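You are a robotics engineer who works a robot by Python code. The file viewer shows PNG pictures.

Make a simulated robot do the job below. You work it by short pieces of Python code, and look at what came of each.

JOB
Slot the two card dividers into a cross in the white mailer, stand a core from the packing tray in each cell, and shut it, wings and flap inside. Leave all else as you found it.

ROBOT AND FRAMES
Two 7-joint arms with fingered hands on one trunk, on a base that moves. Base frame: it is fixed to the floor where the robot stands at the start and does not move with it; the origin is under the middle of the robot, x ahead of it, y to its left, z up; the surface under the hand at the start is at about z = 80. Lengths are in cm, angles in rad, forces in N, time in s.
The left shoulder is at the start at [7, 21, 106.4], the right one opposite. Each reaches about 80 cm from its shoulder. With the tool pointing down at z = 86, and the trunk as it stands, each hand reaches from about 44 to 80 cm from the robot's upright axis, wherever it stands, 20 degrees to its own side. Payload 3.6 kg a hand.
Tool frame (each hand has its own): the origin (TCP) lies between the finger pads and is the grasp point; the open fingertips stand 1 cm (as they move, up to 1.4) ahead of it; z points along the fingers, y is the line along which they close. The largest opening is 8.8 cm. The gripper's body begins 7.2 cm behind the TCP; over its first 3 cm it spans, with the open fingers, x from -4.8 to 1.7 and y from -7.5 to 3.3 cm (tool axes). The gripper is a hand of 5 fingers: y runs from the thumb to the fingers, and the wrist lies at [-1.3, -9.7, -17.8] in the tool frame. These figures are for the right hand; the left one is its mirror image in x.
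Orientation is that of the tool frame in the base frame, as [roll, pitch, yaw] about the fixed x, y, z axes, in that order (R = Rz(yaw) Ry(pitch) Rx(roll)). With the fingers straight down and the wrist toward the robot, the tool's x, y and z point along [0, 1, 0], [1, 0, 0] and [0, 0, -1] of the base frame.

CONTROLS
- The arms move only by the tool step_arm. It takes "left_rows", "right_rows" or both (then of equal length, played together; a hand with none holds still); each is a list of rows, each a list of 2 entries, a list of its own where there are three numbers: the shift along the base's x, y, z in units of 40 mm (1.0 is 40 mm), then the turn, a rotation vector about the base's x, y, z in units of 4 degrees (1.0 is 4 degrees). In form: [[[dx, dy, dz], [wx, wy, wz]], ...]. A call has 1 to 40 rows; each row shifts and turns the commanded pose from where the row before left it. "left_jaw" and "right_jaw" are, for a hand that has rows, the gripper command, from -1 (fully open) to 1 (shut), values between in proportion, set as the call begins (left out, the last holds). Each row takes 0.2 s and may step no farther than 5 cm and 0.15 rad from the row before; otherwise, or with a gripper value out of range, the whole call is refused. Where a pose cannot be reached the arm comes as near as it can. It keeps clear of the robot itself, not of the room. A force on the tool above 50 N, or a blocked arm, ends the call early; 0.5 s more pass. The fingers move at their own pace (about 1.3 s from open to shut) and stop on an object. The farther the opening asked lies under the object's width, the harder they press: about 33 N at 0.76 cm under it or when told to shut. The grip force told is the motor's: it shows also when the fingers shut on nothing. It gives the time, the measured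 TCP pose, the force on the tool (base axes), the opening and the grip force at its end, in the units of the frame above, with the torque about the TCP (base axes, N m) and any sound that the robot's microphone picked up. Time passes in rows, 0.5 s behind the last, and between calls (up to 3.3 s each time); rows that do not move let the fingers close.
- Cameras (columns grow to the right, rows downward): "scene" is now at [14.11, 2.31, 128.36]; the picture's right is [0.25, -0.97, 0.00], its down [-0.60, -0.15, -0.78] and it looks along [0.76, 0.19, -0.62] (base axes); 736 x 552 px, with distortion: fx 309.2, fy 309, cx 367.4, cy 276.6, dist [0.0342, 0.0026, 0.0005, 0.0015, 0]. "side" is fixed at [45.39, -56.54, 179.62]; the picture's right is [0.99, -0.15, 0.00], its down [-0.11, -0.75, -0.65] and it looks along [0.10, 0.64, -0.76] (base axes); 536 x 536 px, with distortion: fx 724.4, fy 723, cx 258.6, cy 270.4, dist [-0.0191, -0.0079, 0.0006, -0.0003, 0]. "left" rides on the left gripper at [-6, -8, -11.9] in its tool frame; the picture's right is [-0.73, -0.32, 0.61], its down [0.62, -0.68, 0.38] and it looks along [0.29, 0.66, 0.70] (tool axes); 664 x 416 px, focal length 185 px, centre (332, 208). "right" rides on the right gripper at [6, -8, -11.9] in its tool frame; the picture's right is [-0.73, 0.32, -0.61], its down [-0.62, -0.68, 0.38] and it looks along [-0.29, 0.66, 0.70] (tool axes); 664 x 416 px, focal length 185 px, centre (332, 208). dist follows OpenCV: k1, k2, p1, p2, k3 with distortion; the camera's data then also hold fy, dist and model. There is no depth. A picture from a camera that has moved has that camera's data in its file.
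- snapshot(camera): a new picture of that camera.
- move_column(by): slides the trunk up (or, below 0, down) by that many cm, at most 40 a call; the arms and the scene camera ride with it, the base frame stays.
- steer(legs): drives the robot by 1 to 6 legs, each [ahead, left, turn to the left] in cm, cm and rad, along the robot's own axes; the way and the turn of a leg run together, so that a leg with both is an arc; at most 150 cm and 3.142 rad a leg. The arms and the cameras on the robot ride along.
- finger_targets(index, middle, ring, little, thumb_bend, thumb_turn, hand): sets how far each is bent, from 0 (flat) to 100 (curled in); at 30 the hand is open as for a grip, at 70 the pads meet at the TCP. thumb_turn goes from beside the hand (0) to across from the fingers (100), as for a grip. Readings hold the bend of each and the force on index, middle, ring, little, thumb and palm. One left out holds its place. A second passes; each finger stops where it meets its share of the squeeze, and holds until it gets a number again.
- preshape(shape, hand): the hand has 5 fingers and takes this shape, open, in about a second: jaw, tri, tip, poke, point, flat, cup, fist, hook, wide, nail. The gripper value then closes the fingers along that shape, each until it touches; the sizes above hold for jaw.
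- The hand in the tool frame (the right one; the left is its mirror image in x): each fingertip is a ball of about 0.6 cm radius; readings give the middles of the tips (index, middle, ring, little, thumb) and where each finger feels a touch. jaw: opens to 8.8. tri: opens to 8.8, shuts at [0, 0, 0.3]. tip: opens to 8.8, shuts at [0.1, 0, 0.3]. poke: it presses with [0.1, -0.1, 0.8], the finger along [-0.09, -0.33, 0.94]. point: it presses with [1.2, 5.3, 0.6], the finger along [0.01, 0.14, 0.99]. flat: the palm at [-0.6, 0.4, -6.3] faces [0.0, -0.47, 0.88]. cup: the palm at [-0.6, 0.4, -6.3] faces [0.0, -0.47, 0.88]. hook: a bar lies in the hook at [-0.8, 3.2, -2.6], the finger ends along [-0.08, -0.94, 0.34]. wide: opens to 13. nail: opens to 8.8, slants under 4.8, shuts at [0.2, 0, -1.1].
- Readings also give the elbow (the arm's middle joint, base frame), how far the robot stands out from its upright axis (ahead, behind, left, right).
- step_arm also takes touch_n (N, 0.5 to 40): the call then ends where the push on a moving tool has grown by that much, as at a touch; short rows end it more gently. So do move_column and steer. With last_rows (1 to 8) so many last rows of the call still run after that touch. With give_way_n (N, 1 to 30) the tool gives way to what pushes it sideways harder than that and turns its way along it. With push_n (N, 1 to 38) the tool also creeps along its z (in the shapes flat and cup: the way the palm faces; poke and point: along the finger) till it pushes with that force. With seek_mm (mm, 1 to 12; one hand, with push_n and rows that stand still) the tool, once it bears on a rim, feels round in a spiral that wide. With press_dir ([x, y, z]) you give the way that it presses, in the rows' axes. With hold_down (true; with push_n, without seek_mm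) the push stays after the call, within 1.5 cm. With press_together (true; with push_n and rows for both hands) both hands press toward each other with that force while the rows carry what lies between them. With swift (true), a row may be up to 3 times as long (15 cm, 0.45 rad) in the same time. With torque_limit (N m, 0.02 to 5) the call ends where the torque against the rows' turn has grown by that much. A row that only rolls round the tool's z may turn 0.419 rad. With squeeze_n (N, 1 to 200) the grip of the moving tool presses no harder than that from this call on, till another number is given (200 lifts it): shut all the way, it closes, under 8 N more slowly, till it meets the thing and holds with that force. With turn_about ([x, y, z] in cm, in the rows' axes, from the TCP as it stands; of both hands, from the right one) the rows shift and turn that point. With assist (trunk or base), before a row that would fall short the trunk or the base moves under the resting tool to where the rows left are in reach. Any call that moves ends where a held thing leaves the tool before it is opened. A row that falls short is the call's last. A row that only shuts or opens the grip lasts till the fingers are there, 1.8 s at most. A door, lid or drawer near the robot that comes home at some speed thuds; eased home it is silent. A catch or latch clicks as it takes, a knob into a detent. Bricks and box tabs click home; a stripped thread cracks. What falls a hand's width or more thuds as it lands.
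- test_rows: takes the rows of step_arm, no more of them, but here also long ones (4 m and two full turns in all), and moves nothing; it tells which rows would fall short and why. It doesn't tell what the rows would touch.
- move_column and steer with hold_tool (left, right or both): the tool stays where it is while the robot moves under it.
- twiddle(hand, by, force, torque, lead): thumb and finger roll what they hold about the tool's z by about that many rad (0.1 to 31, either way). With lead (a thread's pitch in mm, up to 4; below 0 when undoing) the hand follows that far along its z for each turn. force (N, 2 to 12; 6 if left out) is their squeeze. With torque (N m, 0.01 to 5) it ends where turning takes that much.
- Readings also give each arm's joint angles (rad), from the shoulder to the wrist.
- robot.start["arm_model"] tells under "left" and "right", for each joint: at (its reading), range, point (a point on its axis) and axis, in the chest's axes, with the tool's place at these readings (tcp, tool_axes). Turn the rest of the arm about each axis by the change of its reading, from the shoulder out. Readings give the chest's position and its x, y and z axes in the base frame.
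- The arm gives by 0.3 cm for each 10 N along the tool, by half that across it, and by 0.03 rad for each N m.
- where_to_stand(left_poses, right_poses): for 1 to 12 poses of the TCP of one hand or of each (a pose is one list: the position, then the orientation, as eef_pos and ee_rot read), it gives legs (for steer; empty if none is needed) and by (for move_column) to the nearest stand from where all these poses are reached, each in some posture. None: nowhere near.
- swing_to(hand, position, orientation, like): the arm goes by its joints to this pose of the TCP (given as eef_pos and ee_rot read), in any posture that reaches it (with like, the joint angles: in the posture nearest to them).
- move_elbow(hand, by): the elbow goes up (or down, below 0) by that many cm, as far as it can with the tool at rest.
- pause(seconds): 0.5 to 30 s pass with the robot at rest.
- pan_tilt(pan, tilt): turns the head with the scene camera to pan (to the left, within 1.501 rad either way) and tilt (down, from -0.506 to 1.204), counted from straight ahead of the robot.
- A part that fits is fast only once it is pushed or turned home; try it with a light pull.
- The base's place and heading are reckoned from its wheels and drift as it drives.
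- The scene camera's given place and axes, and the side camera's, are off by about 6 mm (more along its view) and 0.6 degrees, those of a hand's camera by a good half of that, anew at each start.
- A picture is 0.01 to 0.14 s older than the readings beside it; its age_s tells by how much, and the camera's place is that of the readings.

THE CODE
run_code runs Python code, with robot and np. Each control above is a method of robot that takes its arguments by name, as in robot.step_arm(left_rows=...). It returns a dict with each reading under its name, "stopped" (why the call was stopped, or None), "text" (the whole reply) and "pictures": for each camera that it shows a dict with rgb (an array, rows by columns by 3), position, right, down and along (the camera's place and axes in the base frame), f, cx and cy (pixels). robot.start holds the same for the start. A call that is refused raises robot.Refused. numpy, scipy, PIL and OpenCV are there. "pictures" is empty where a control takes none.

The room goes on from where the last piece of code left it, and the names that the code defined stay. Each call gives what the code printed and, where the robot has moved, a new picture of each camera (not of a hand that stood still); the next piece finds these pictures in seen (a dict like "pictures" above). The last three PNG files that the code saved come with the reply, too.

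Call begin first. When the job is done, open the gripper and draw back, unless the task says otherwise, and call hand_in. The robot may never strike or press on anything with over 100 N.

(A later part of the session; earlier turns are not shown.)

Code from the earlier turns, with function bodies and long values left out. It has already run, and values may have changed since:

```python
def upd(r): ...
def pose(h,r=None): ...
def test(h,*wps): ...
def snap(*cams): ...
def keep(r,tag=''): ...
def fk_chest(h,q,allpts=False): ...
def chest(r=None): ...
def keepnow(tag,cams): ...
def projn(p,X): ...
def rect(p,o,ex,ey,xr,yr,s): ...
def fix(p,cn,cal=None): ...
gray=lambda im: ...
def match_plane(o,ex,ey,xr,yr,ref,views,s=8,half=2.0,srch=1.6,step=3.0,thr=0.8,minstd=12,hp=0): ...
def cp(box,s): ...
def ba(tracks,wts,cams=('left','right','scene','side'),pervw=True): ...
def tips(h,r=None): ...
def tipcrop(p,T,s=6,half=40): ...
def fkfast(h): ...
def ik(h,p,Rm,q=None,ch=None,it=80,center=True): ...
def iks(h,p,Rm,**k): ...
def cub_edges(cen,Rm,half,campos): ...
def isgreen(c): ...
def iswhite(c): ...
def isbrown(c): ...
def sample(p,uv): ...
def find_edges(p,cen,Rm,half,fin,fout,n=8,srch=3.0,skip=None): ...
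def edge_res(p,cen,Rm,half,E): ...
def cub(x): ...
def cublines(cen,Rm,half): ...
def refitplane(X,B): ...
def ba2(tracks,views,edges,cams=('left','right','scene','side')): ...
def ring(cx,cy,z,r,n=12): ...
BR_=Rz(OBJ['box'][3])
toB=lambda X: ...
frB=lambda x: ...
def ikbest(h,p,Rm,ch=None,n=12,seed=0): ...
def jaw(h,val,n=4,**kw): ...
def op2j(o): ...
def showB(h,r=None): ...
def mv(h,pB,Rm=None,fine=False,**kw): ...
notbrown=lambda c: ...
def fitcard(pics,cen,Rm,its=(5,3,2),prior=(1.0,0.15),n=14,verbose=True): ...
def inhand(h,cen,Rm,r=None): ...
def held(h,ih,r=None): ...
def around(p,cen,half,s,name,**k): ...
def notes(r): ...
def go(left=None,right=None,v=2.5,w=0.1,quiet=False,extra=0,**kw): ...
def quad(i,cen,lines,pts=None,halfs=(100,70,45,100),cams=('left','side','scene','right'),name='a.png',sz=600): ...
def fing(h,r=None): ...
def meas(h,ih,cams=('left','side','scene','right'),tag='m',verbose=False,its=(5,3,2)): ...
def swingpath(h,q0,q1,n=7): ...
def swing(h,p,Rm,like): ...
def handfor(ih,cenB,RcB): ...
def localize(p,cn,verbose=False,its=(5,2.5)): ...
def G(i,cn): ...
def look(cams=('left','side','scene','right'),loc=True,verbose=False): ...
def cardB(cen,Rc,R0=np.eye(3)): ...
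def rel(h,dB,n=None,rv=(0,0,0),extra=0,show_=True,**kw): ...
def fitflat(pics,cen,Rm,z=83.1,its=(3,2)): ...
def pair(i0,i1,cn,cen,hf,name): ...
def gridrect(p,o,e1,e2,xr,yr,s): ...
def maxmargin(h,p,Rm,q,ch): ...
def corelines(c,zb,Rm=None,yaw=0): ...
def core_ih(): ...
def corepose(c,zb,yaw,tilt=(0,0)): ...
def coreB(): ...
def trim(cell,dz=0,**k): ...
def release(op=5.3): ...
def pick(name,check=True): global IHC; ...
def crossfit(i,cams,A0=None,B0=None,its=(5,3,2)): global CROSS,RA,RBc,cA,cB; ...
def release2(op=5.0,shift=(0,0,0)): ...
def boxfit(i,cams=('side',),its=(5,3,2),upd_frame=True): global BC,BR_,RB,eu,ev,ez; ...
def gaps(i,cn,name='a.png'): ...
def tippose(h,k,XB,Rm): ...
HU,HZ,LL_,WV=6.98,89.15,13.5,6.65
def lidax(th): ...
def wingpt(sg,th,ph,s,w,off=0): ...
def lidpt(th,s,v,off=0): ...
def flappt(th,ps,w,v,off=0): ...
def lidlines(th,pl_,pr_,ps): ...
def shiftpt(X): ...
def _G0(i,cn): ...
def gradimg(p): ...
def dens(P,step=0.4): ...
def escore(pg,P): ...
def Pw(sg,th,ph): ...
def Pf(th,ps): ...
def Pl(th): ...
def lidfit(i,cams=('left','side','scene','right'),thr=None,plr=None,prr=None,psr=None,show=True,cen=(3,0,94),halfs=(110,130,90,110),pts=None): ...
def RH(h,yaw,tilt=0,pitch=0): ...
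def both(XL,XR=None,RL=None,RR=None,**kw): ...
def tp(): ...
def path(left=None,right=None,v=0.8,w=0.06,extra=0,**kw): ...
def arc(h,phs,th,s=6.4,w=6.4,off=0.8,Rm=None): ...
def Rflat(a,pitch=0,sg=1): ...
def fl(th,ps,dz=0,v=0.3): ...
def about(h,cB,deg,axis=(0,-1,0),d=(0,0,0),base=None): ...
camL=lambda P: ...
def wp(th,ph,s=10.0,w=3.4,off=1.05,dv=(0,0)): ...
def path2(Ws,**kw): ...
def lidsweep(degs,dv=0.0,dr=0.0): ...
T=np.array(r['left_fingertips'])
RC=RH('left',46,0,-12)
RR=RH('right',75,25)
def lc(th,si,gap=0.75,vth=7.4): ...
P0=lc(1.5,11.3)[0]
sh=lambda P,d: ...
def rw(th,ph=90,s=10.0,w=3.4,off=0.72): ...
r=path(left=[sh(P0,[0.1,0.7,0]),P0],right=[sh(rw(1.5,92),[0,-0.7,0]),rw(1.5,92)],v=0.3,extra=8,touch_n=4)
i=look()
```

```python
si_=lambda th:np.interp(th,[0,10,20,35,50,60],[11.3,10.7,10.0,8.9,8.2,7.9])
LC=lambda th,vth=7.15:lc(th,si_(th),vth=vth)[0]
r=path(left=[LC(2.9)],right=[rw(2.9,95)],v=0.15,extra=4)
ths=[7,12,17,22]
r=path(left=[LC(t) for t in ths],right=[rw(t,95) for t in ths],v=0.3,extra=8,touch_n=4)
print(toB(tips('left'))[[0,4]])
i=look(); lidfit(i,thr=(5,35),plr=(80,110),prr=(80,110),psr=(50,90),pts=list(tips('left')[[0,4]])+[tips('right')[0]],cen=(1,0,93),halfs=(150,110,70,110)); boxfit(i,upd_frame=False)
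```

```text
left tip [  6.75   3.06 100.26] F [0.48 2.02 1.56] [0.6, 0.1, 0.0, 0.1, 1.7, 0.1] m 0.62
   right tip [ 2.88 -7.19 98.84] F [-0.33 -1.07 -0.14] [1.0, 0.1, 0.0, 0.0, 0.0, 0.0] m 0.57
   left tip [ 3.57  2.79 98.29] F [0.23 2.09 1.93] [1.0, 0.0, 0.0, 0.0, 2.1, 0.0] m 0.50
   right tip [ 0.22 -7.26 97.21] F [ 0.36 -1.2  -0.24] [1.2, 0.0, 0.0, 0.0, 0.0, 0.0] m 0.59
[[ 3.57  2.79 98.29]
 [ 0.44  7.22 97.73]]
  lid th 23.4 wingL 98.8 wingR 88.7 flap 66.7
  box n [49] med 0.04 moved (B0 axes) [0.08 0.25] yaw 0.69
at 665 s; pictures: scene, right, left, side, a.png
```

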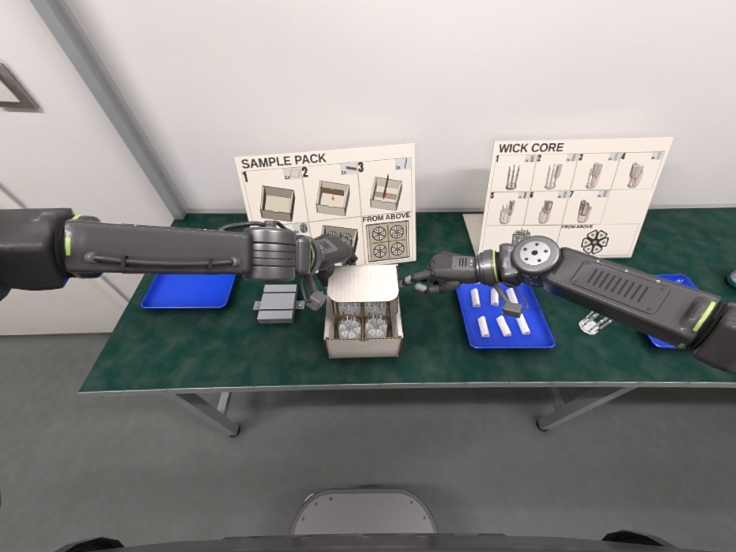

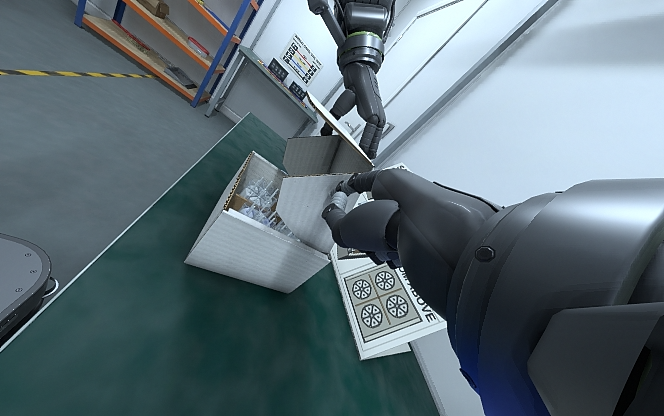

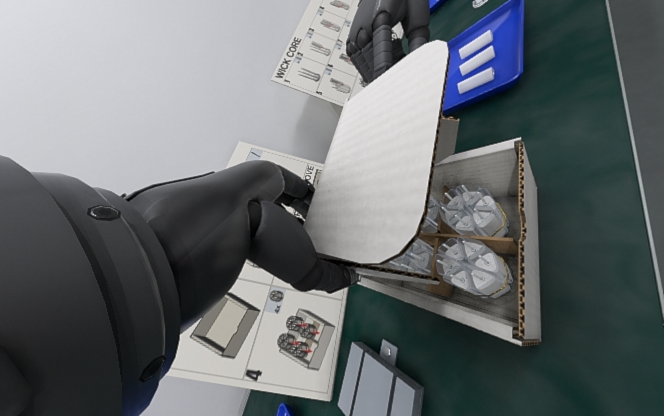

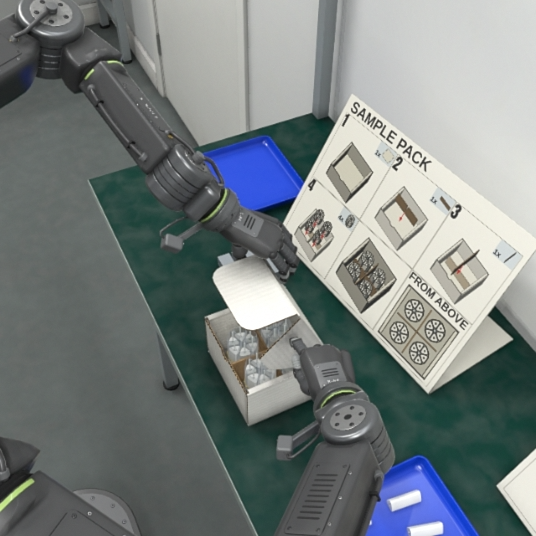

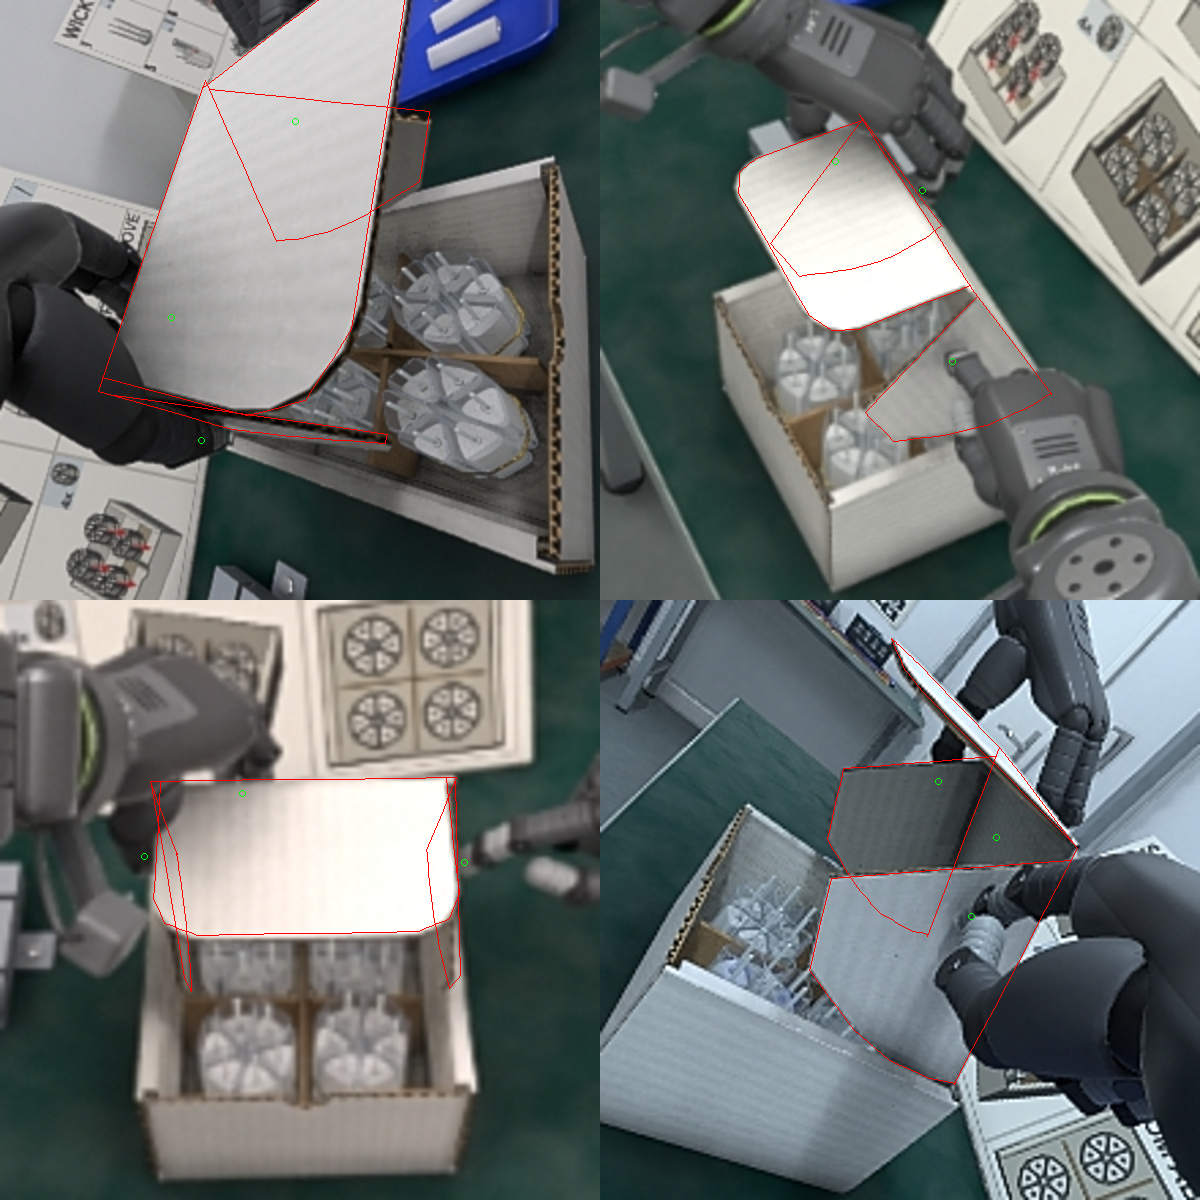

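```python
ths=[24,28,32,36]
r=path(left=[LC(t,7.55) for t in ths],right=[rw(t,95) for t in ths],v=0.3,extra=8,touch_n=4)
print(toB(tips('left'))[[0,4]])
i=look(); lidfit(i,thr=(25,50),plr=(80,110),prr=(80,110),psr=(50,90),pts=list(tips('left')[[0,4]])+[tips('right')[0]],cen=(0,0,92),halfs=(170,110,70,110)); boxfit(i,upd_frame=False)
```

```text
left tip [ 1.91  3.05 96.57] F [0.01 1.29 2.83] [2.6, 0.0, 0.1, 0.0, 1.5, 0.0] m 0.46
   right tip [-1.58 -6.94 95.08] F [-0.38 -1.24 -0.47] [1.4, 0.2, 0.0, 0.0, 0.0, 0.0] m 0.56
[[ 1.91  3.05 96.57]
 [-1.43  7.48 95.87]]
  lid th 38.4 wingL 92.0 wingR 93.2 flap 65.3
  box n [43] med 0.06 moved (B0 axes) [0.07 0.25] yaw 0.62
at 669 s; pictures: scene, right, left, side, a.png
```

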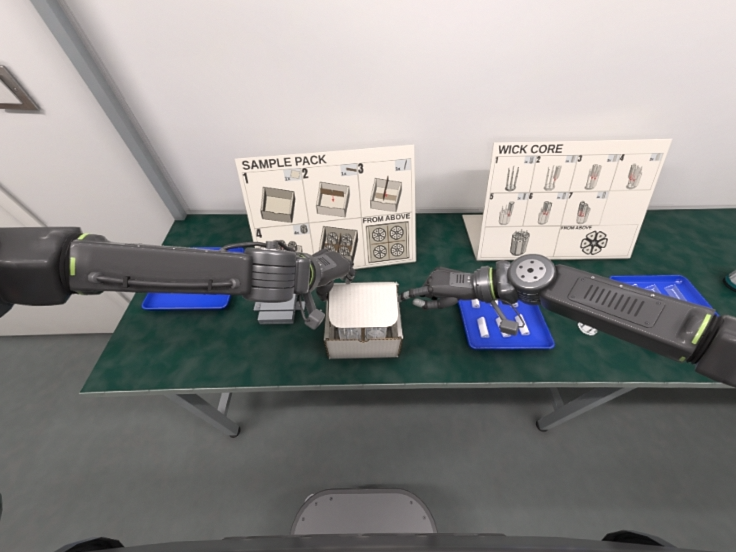

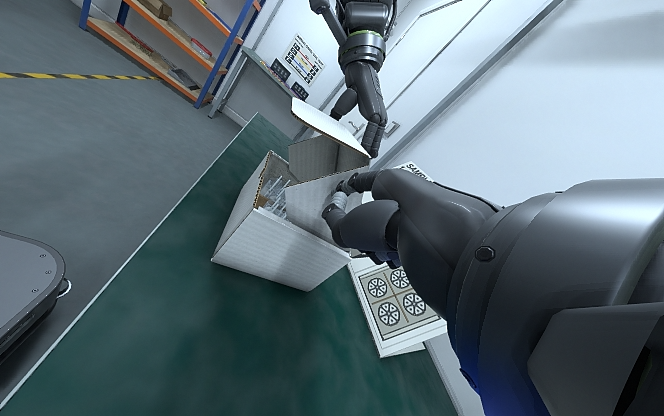

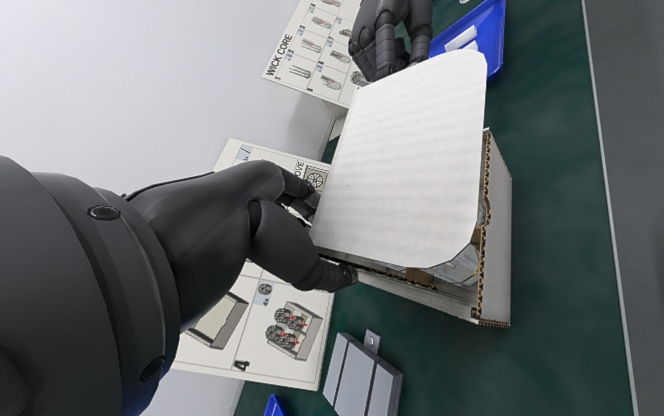

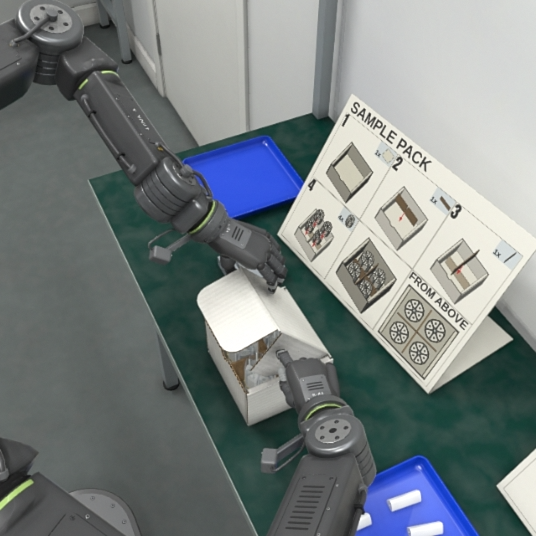

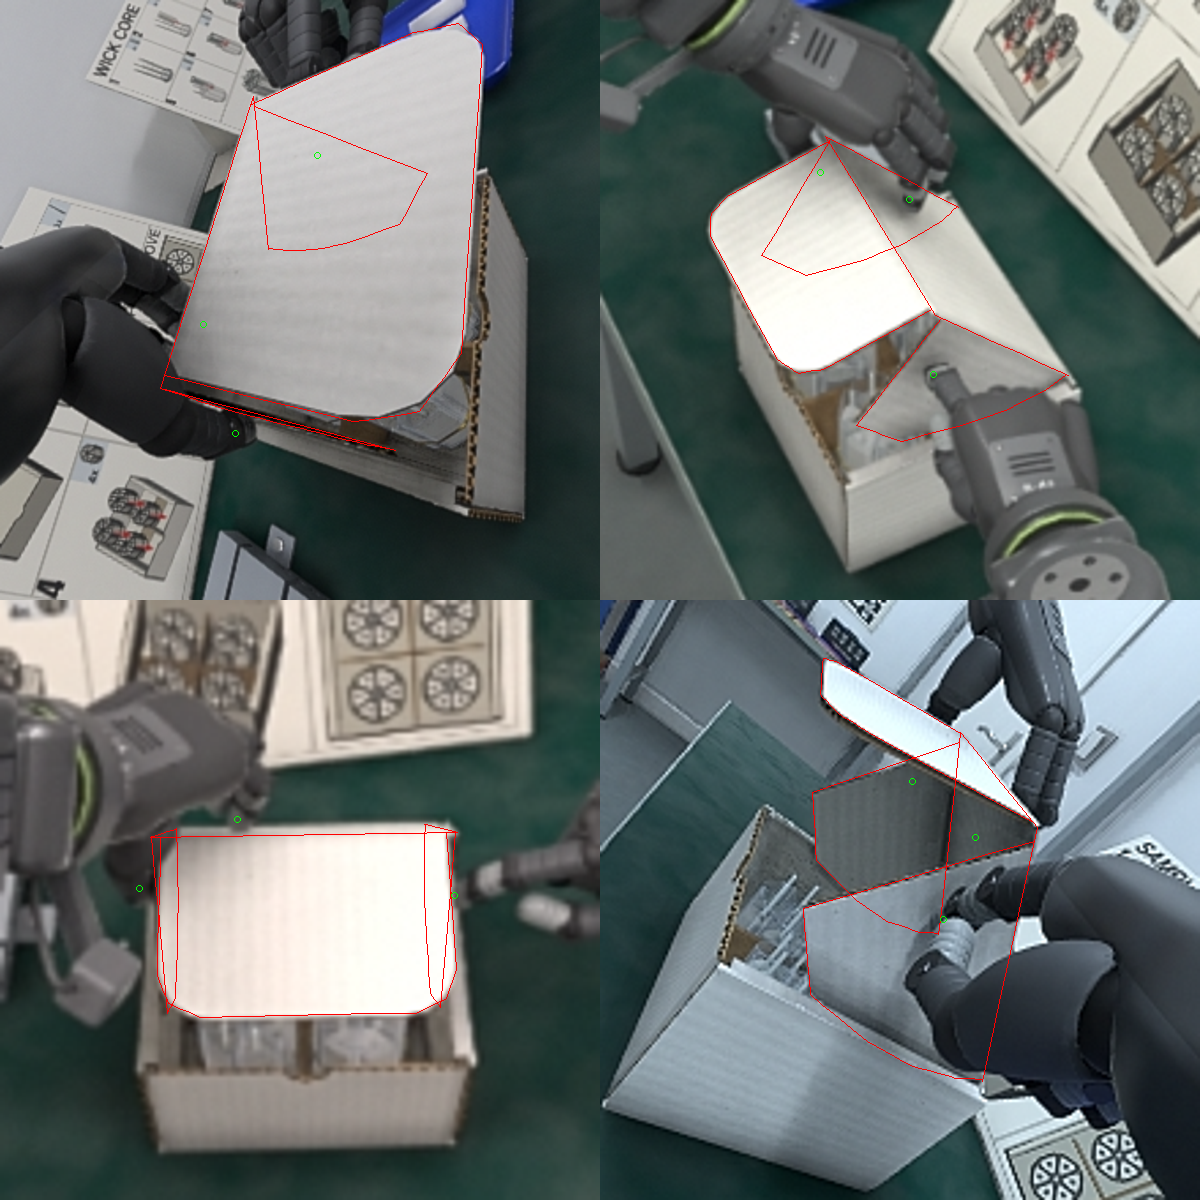

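```python
ths=[39,42,45]
r=path(left=[LC(t,v_) for t,v_ in zip(ths,(7.6,7.7,7.8))],right=[sh(rw(t,92),[0,-d_,0]) for t,d_ in zip(ths,(0,0.2,0.5))],v=0.3,extra=4,touch_n=4)
r=upd(robot.finger_targets(hand='left',thumb_bend=15)); print(r['left_bend'],toB(tips('left')))
r=rel('right',[-1,-4,1],n=5); r=upd(robot.pause(seconds=1)); tp()
i=look(); lidfit(i,thr=(35,60),plr=(80,100),prr=(80,100),psr=(50,90),pts=list(tips('left')[[0,4]])+[tips('right')[0]],cen=(-1,0,92),halfs=(170,110,70,110)); boxfit(i,upd_frame=False)
HP=np.array([(-0.8,4,-3.2),(-2.3,3.8,-3.3),(-4.0,3.3,-3.5),(1.5,2.65,-2.3),(1.2,4.8,-3)])-np.array([1.2,5.27,0.08])
for a in ((50,20,-20),(60,15,-30),(40,30,0),(50,30,-10),(45,20,-20),(70,10,-40)):
    Rm=RH('right',*a); D=HP@(BR_.T@Rm).T; o=[]
    for th,ps in((47,60),(47,110),(61,106)):
        n_=-lidax(th+ps)[1]; s=ik('right',*tippose('right',0,flappt(th,ps,4.8,-1.5,0.8),Rm)); o.append('m %.2f cl %.1f'%(s['m'] if s['ep']<.05 else -1,(D@n_).min()))
    print(a,o,'lowest',D[:,2].min().round(1))
```

```text
left tip [ 1.27  3.56 95.49] F [ 0.9  -0.93  2.21] [2.1, 0.0, 0.1, 0.0, 0.0, 0.0] m 0.45
   right tip [-2.58 -7.79 94.02] F [ 0.18  0.1  -0.02] [0.0, 0.1, 0.0, 0.1, 0.0, 0.0] m 0.55
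[51.0, 53.0, 58.0, 58.0, 14.0, 100.0] [[ 1.16  3.53 95.48]
 [ 2.06  4.51 95.77]
 [ 2.6   5.8  96.19]
 [ 3.37  6.69 97.31]
 [-4.09 10.27 95.03]]
right B: [ -3.7  -16.6   92.82] rot vs RB [ 15.93 -21.18  73.78] F [ 0.25 -0.91  0.  ] open 8.08 grip 0.1 [0.1, 0.1, 0.0, 0.1, 0.0, 0.0] stopped: None
   left tip [ 1.16  3.52 95.48] F [1.05 0.14 1.35] [1.8, 0.1, 0.0, 0.0, 0.0, 0.0] m 0.45
   right tip [ -3.55 -11.54  95.03] F [-0.18 -0.33  0.  ] [0.0, 0.0, 0.1, 0.0, 0.0, 0.1] m 0.49
  lid th 47.0 wingL 88.5 wingR 86.0 flap 64.7
  box n [40] med 0.05 moved (B0 axes) [0.05 0.27] yaw 0.57
(50, 20, -20) ['m 0.19 cl 1.2', 'm 0.35 cl 0.4', 'm 0.41 cl -0.2'] lowest 0.5
(60, 15, -30) ['m 0.21 cl 1.2', 'm 0.37 cl 0.5', 'm 0.42 cl -0.2'] lowest 0.5
(40, 30, 0) ['m 0.15 cl 1.5', 'm 0.29 cl 0.2', 'm 0.37 cl -0.2'] lowest 0.8
(50, 30, -10) ['m 0.26 cl 1.0', 'm 0.42 cl -0.3', 'm 0.48 cl -0.8'] lowest 0.3
(45, 20, -20) ['m 0.18 cl 1.2', 'm 0.33 cl 0.7', 'm 0.40 cl 0.2'] lowest 0.4
(70, 10, -40) ['m 0.20 cl 1.2', 'm 0.35 cl 1.0', 'm 0.40 cl 0.1'] lowest 0.6
at 675 s; pictures: scene, right, left, side, a.png
```

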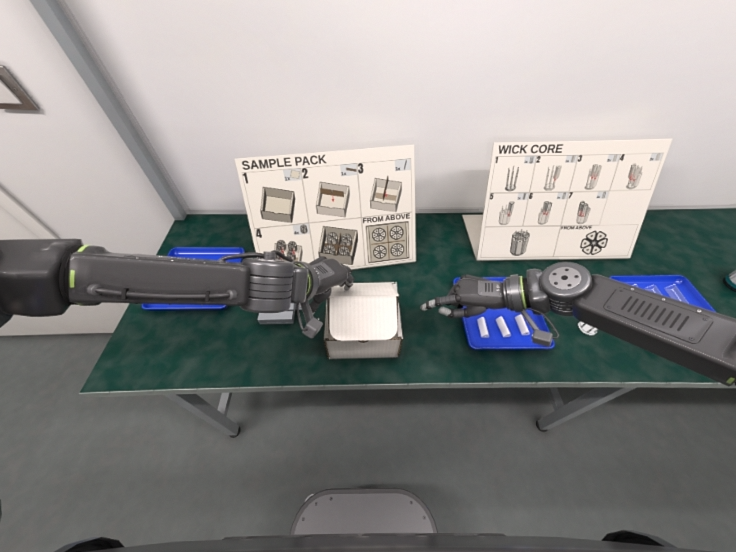

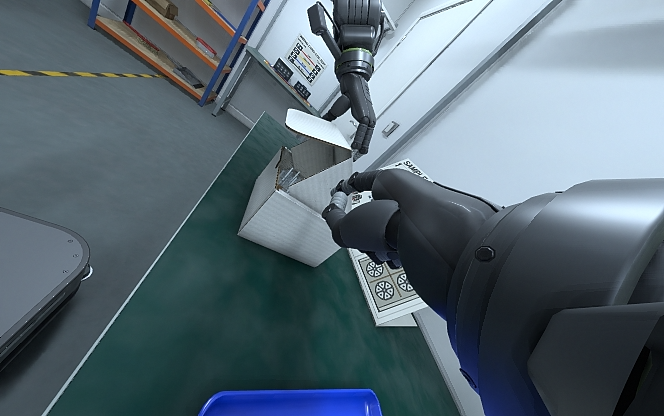

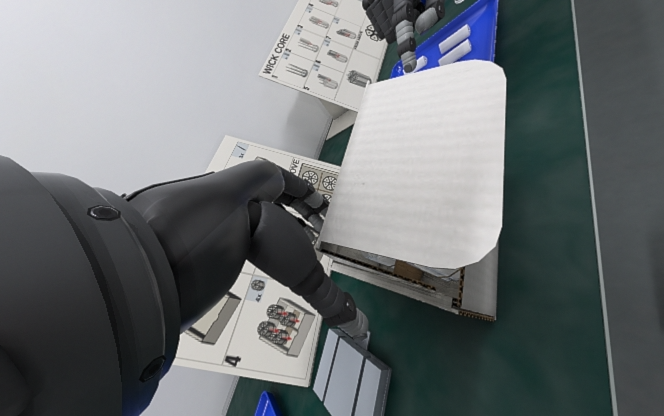

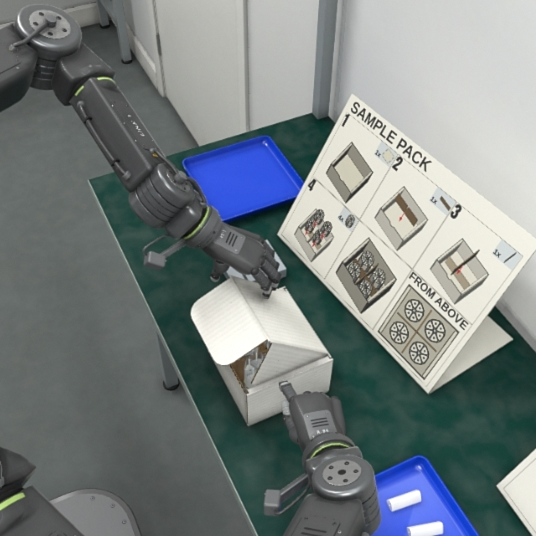

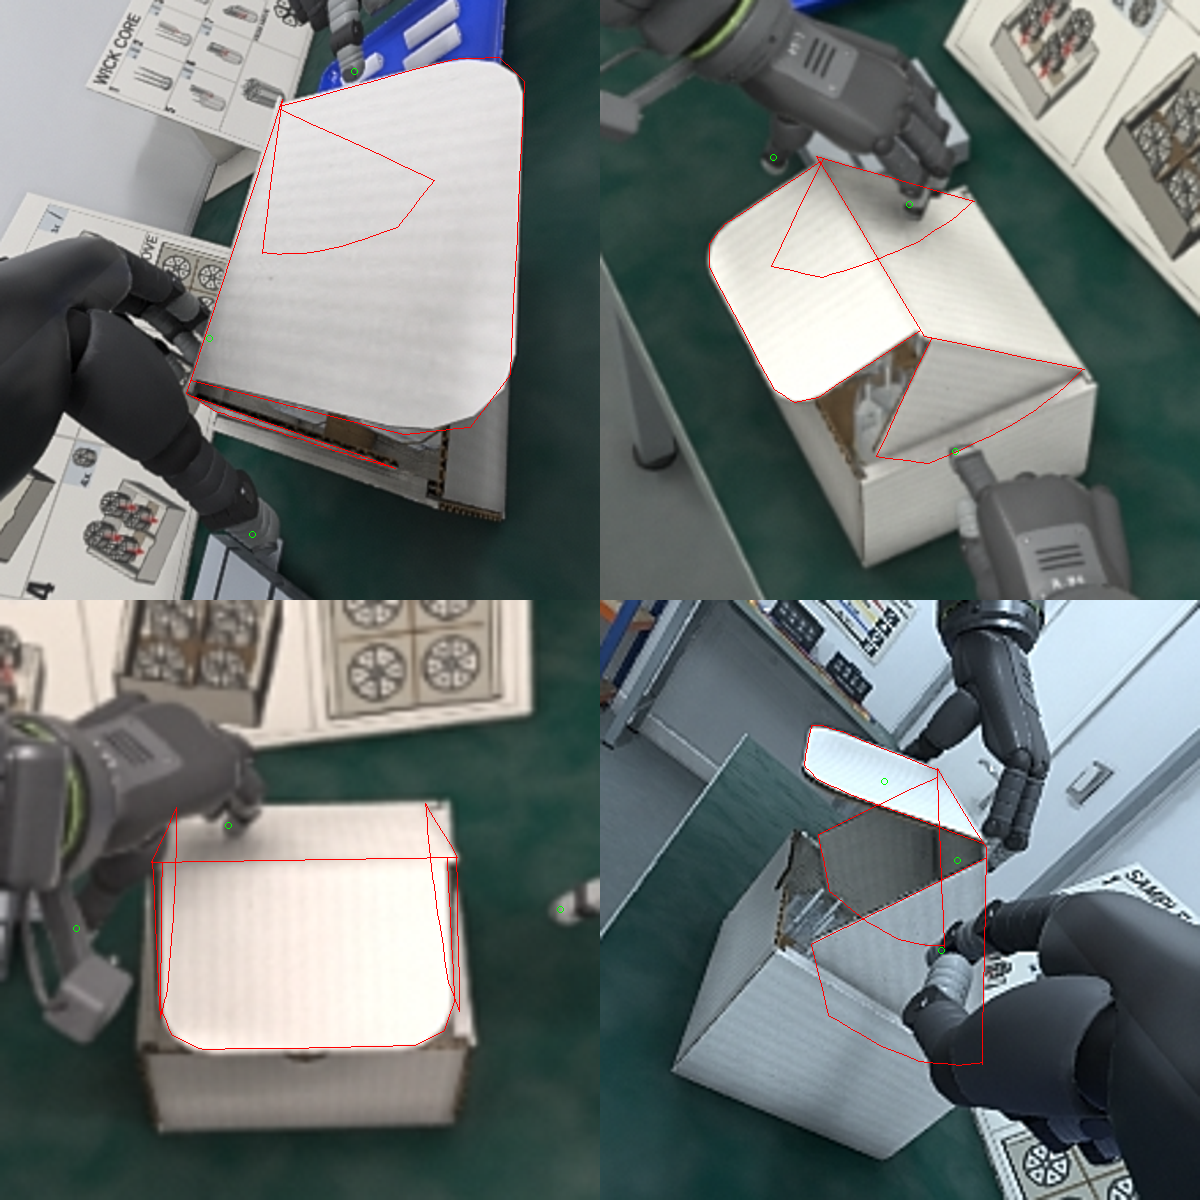

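```python
boxfit(i)
RP=RH('right',48,20,-24)
fp=lambda th,ps,w=4.9,off=0.85,v=-0.3:tippose('right',0,flappt(th,ps,w,v,off),RP)
W=[tippose('right',0,[-7,-9,99.5],RH('right',62,22,-12)),fp(47,66,off=3.0),fp(47,66,off=1.3)]
t=test('right',*W,fp(47,90),fp(47,110),fp(60,108))
if 'every row' in t['text']:
    r=path(right=W,v=1.2,w=0.08,extra=2,touch_n=3)
    if not r['off']: r=path(right=[fp(47,p_) for p_ in(68,76,84,92,100)],v=0.35,extra=8,touch_n=5)
i=look(); lidfit(i,thr=(35,60),plr=(84,94),prr=(84,94),psr=(60,125),pts=[tips('left')[0],tips('right')[0]],cen=(-3,0,92),halfs=(170,110,70,110)); boxfit(i,upd_frame=False)
```

```text
box n [40] med 0.05 moved (B0 axes) [0.05 0.27] yaw 0.57
every row is in reach
right fingertips at the last pose, as now bent (base frame): [[49.4, 4.9, 91.2], [47.5, -2.7, 92.1], [48.3, -3.6, 92.7], [48.9, -4.2, 93.4], [47.4, 1.9, 91.4]]
   left tip [ 1.15  3.57 95.45] F [ 0.38 -0.19  0.6 ] [1.1, 0.0, 0.0, 0.0, 0.0, 0.1] m 0.44
   right tip [-8.06 -0.51 97.64] F [-0.03  0.03  0.51] [0.0, 0.1, 0.1, 0.0, 0.0, 0.0] m 0.19
   left tip [ 1.02  3.6  95.45] F [-0.01  0.    0.06] [0.0, 0.1, 0.0, 0.0, 0.1, 0.0] m 0.44
   right tip [-6.28 -0.23 94.77] F [-1.43 -0.38  1.75] [1.7, 0.1, 0.0, 0.0, 0.0, 0.0] m 0.32
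  lid th 48.9 wingL 89.2 wingR 88.5 flap 97.2
  box n [53] med 0.06 moved (B0 axes) [0.03 0.27] yaw 0.68
at 687 s; pictures: scene, right, side, a.png
```

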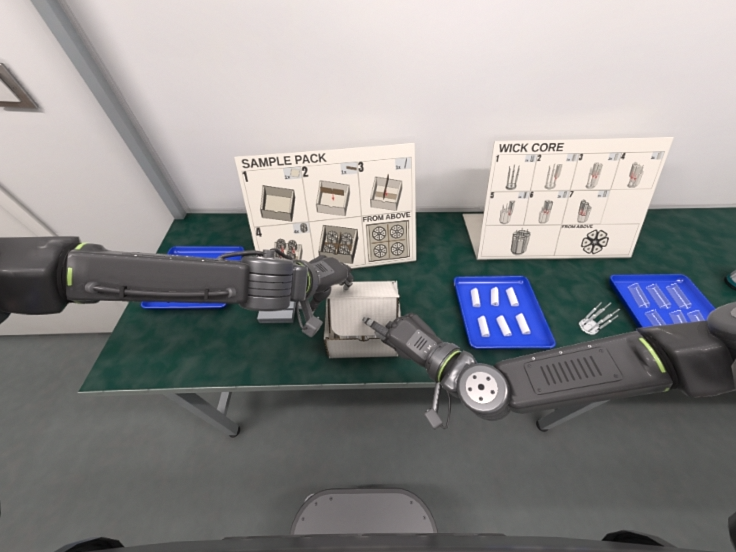

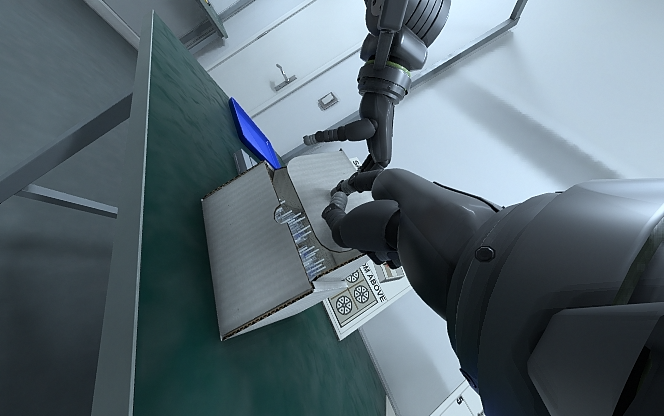

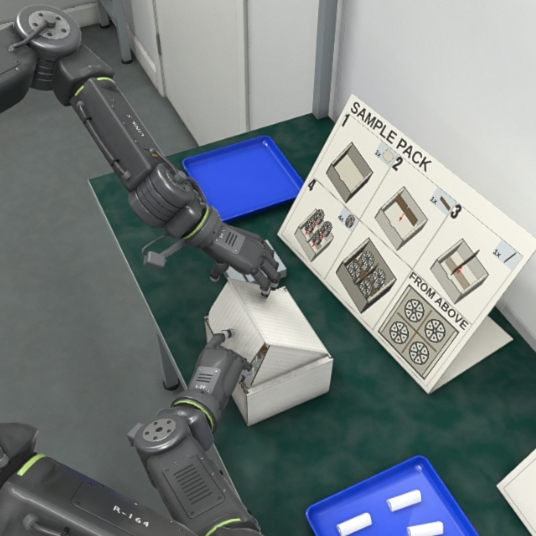

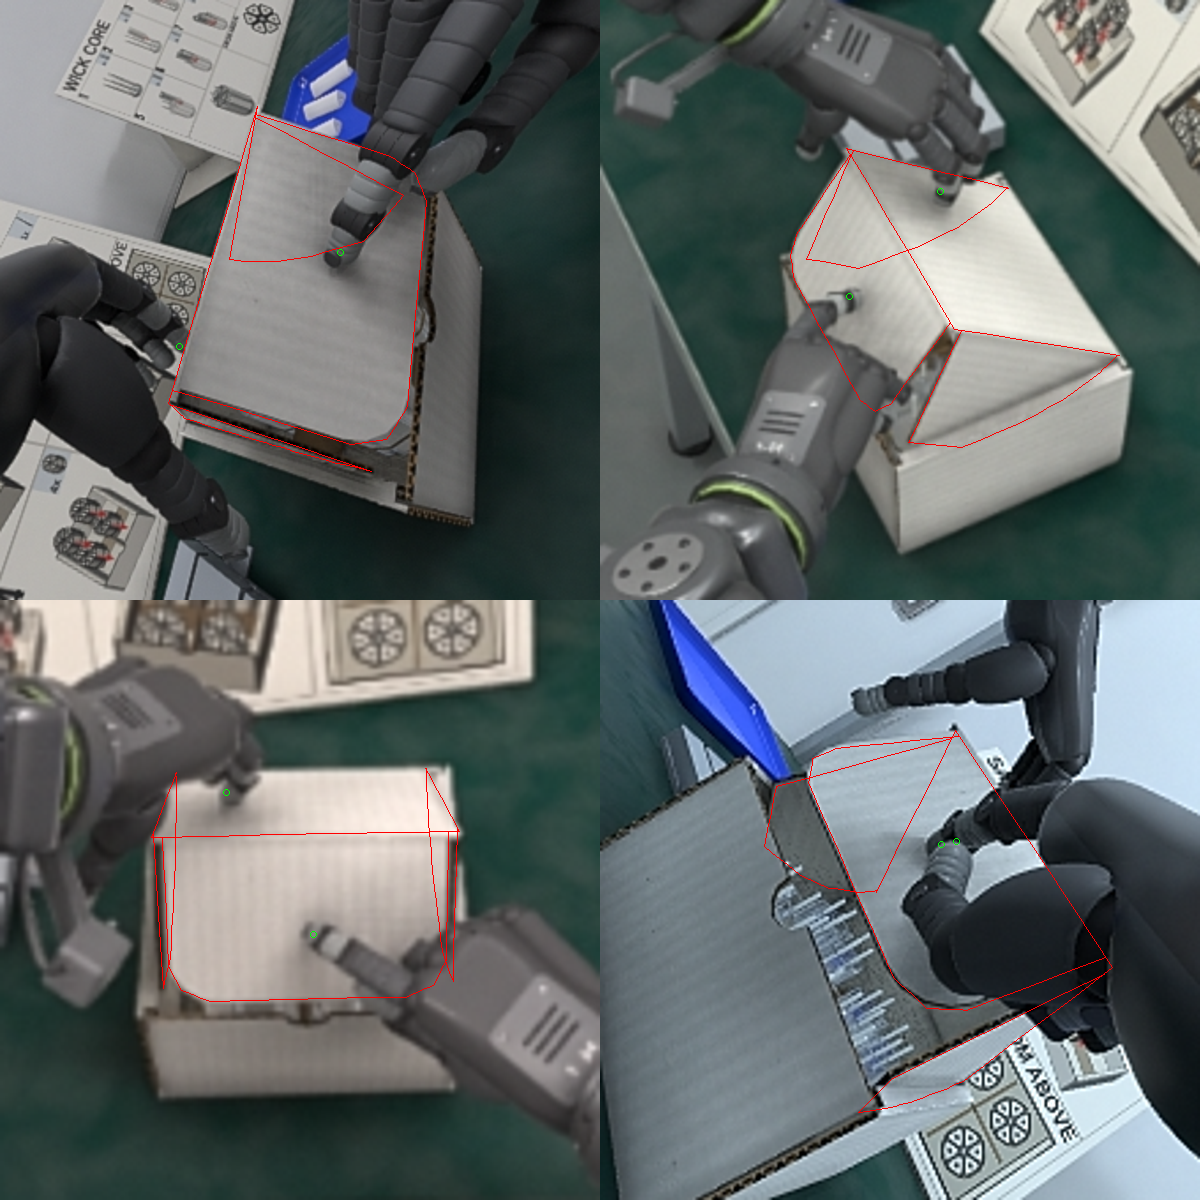

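```python
RLh=pose('left')[1]
lp=lambda th,s=8.65,off=0.6,v=3.5:tippose('left',0,lidpt(th,s,v,off),RLh)
seq=[(48.5,103),(49.5,108),(51.5,110.5)]
r=path(left=[lp(t) for t,p_ in seq],right=[fp(t,p_,w=4.5,off=0.75) for t,p_ in seq],v=0.25,extra=8,touch_n=4)
i=look(); th,_,_,ps=lidfit(i,thr=(42,62),plr=(84,94),prr=(84,94),psr=(90,125),pts=[tips('left')[0],tips('right')[0]],cen=(-4,0,91),halfs=(150,100,60,100)); boxfit(i,upd_frame=False); print(flappt(th,ps,8,0))
```

```text
left tip [ 0.61  3.32 95.  ] F [0.75 0.1  0.77] [0.6, 0.0, 0.0, 0.0, 0.1, 0.0] m 0.44
   right tip [-5.72 -0.39 93.58] F [-1.65  0.44  1.09] [1.9, 0.0, 0.0, 0.0, 0.1, 0.1] m 0.37
  lid th 52.0 wingL 88.2 wingR 87.5 flap 111.5
  box n [54] med 0.04 moved (B0 axes) [0.04 0.27] yaw 0.65
[-5.94  0.   89.8 ]
at 690 s; pictures: scene, right, left, side, a.png
```

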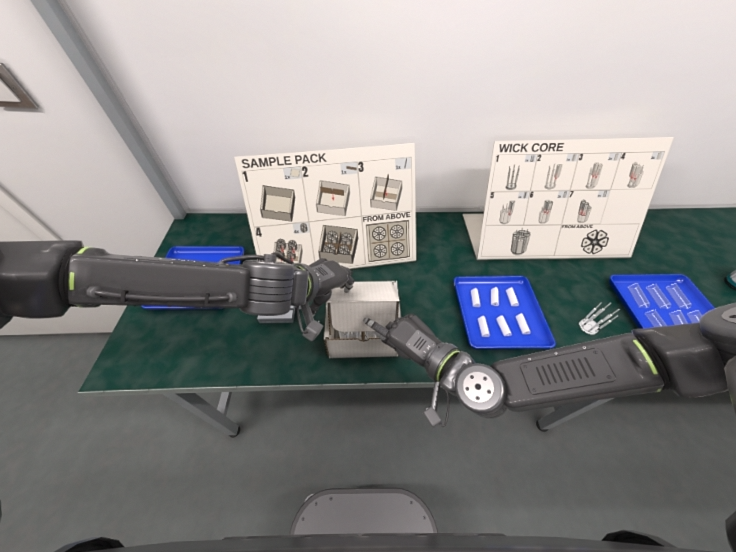

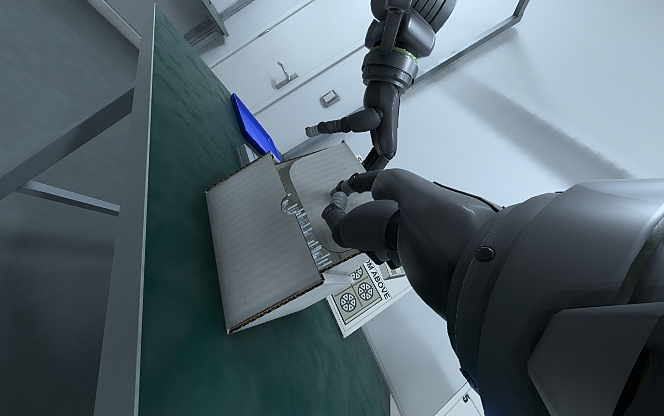

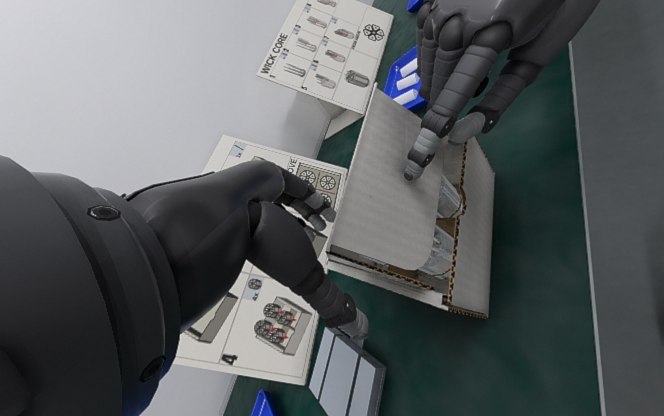

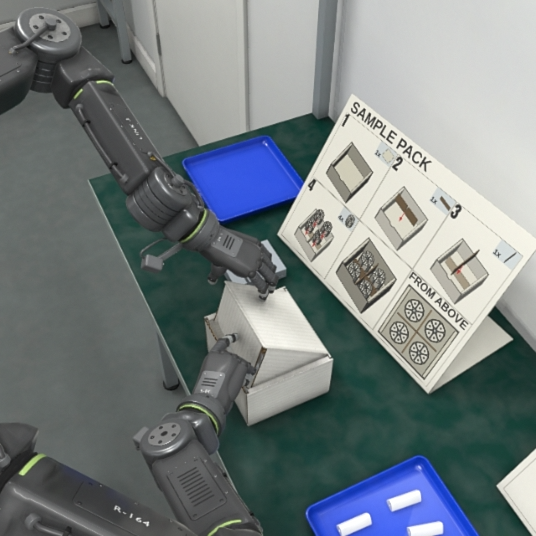

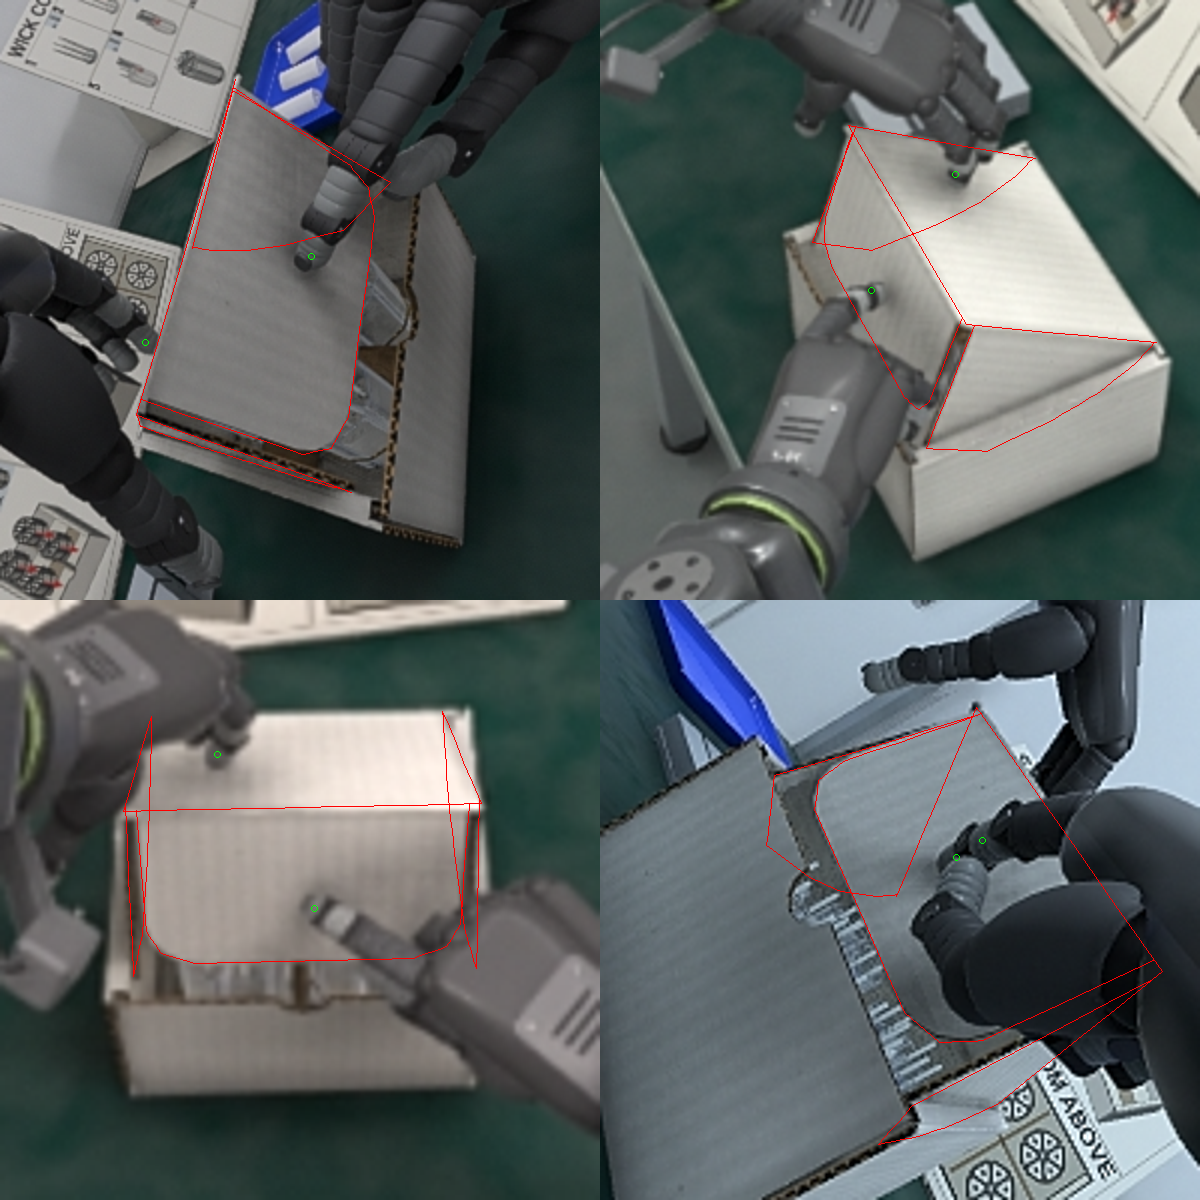

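```python
seq=[(53.5,109.5),(56,108),(58.5,107),(61,105.5)]
r=path(left=[lp(t) for t,p_ in seq],right=[fp(t,p_,w=4.3,off=0.75) for t,p_ in seq],v=0.2,extra=8,touch_n=4)
i=look(); th,_,_,ps=lidfit(i,thr=(50,70),plr=(84,94),prr=(84,94),psr=(90,125),pts=[tips('left')[0],tips('right')[0]],cen=(-4,0,91),halfs=(150,100,60,100)); boxfit(i,upd_frame=False); print(flappt(th,ps,8,0))
```

```text
left tip [-0.08  3.47 93.87] F [ 1.05 -0.54  1.85] [1.9, 0.0, 0.0, 0.0, 0.0, 0.1] m 0.42
   right tip [-6.39 -0.35 91.8 ] F [-1.5  -0.14 -0.13] [1.3, 0.1, 0.1, 0.0, 0.1, 0.1] m 0.41
  lid th 62.1 wingL 84.5 wingR 86.2 flap 107.5
  box n [55] med 0.05 moved (B0 axes) [0.04 0.27] yaw 0.69
[-6.39  0.   87.59]
at 694 s; pictures: scene, right, left, side, a.png
```

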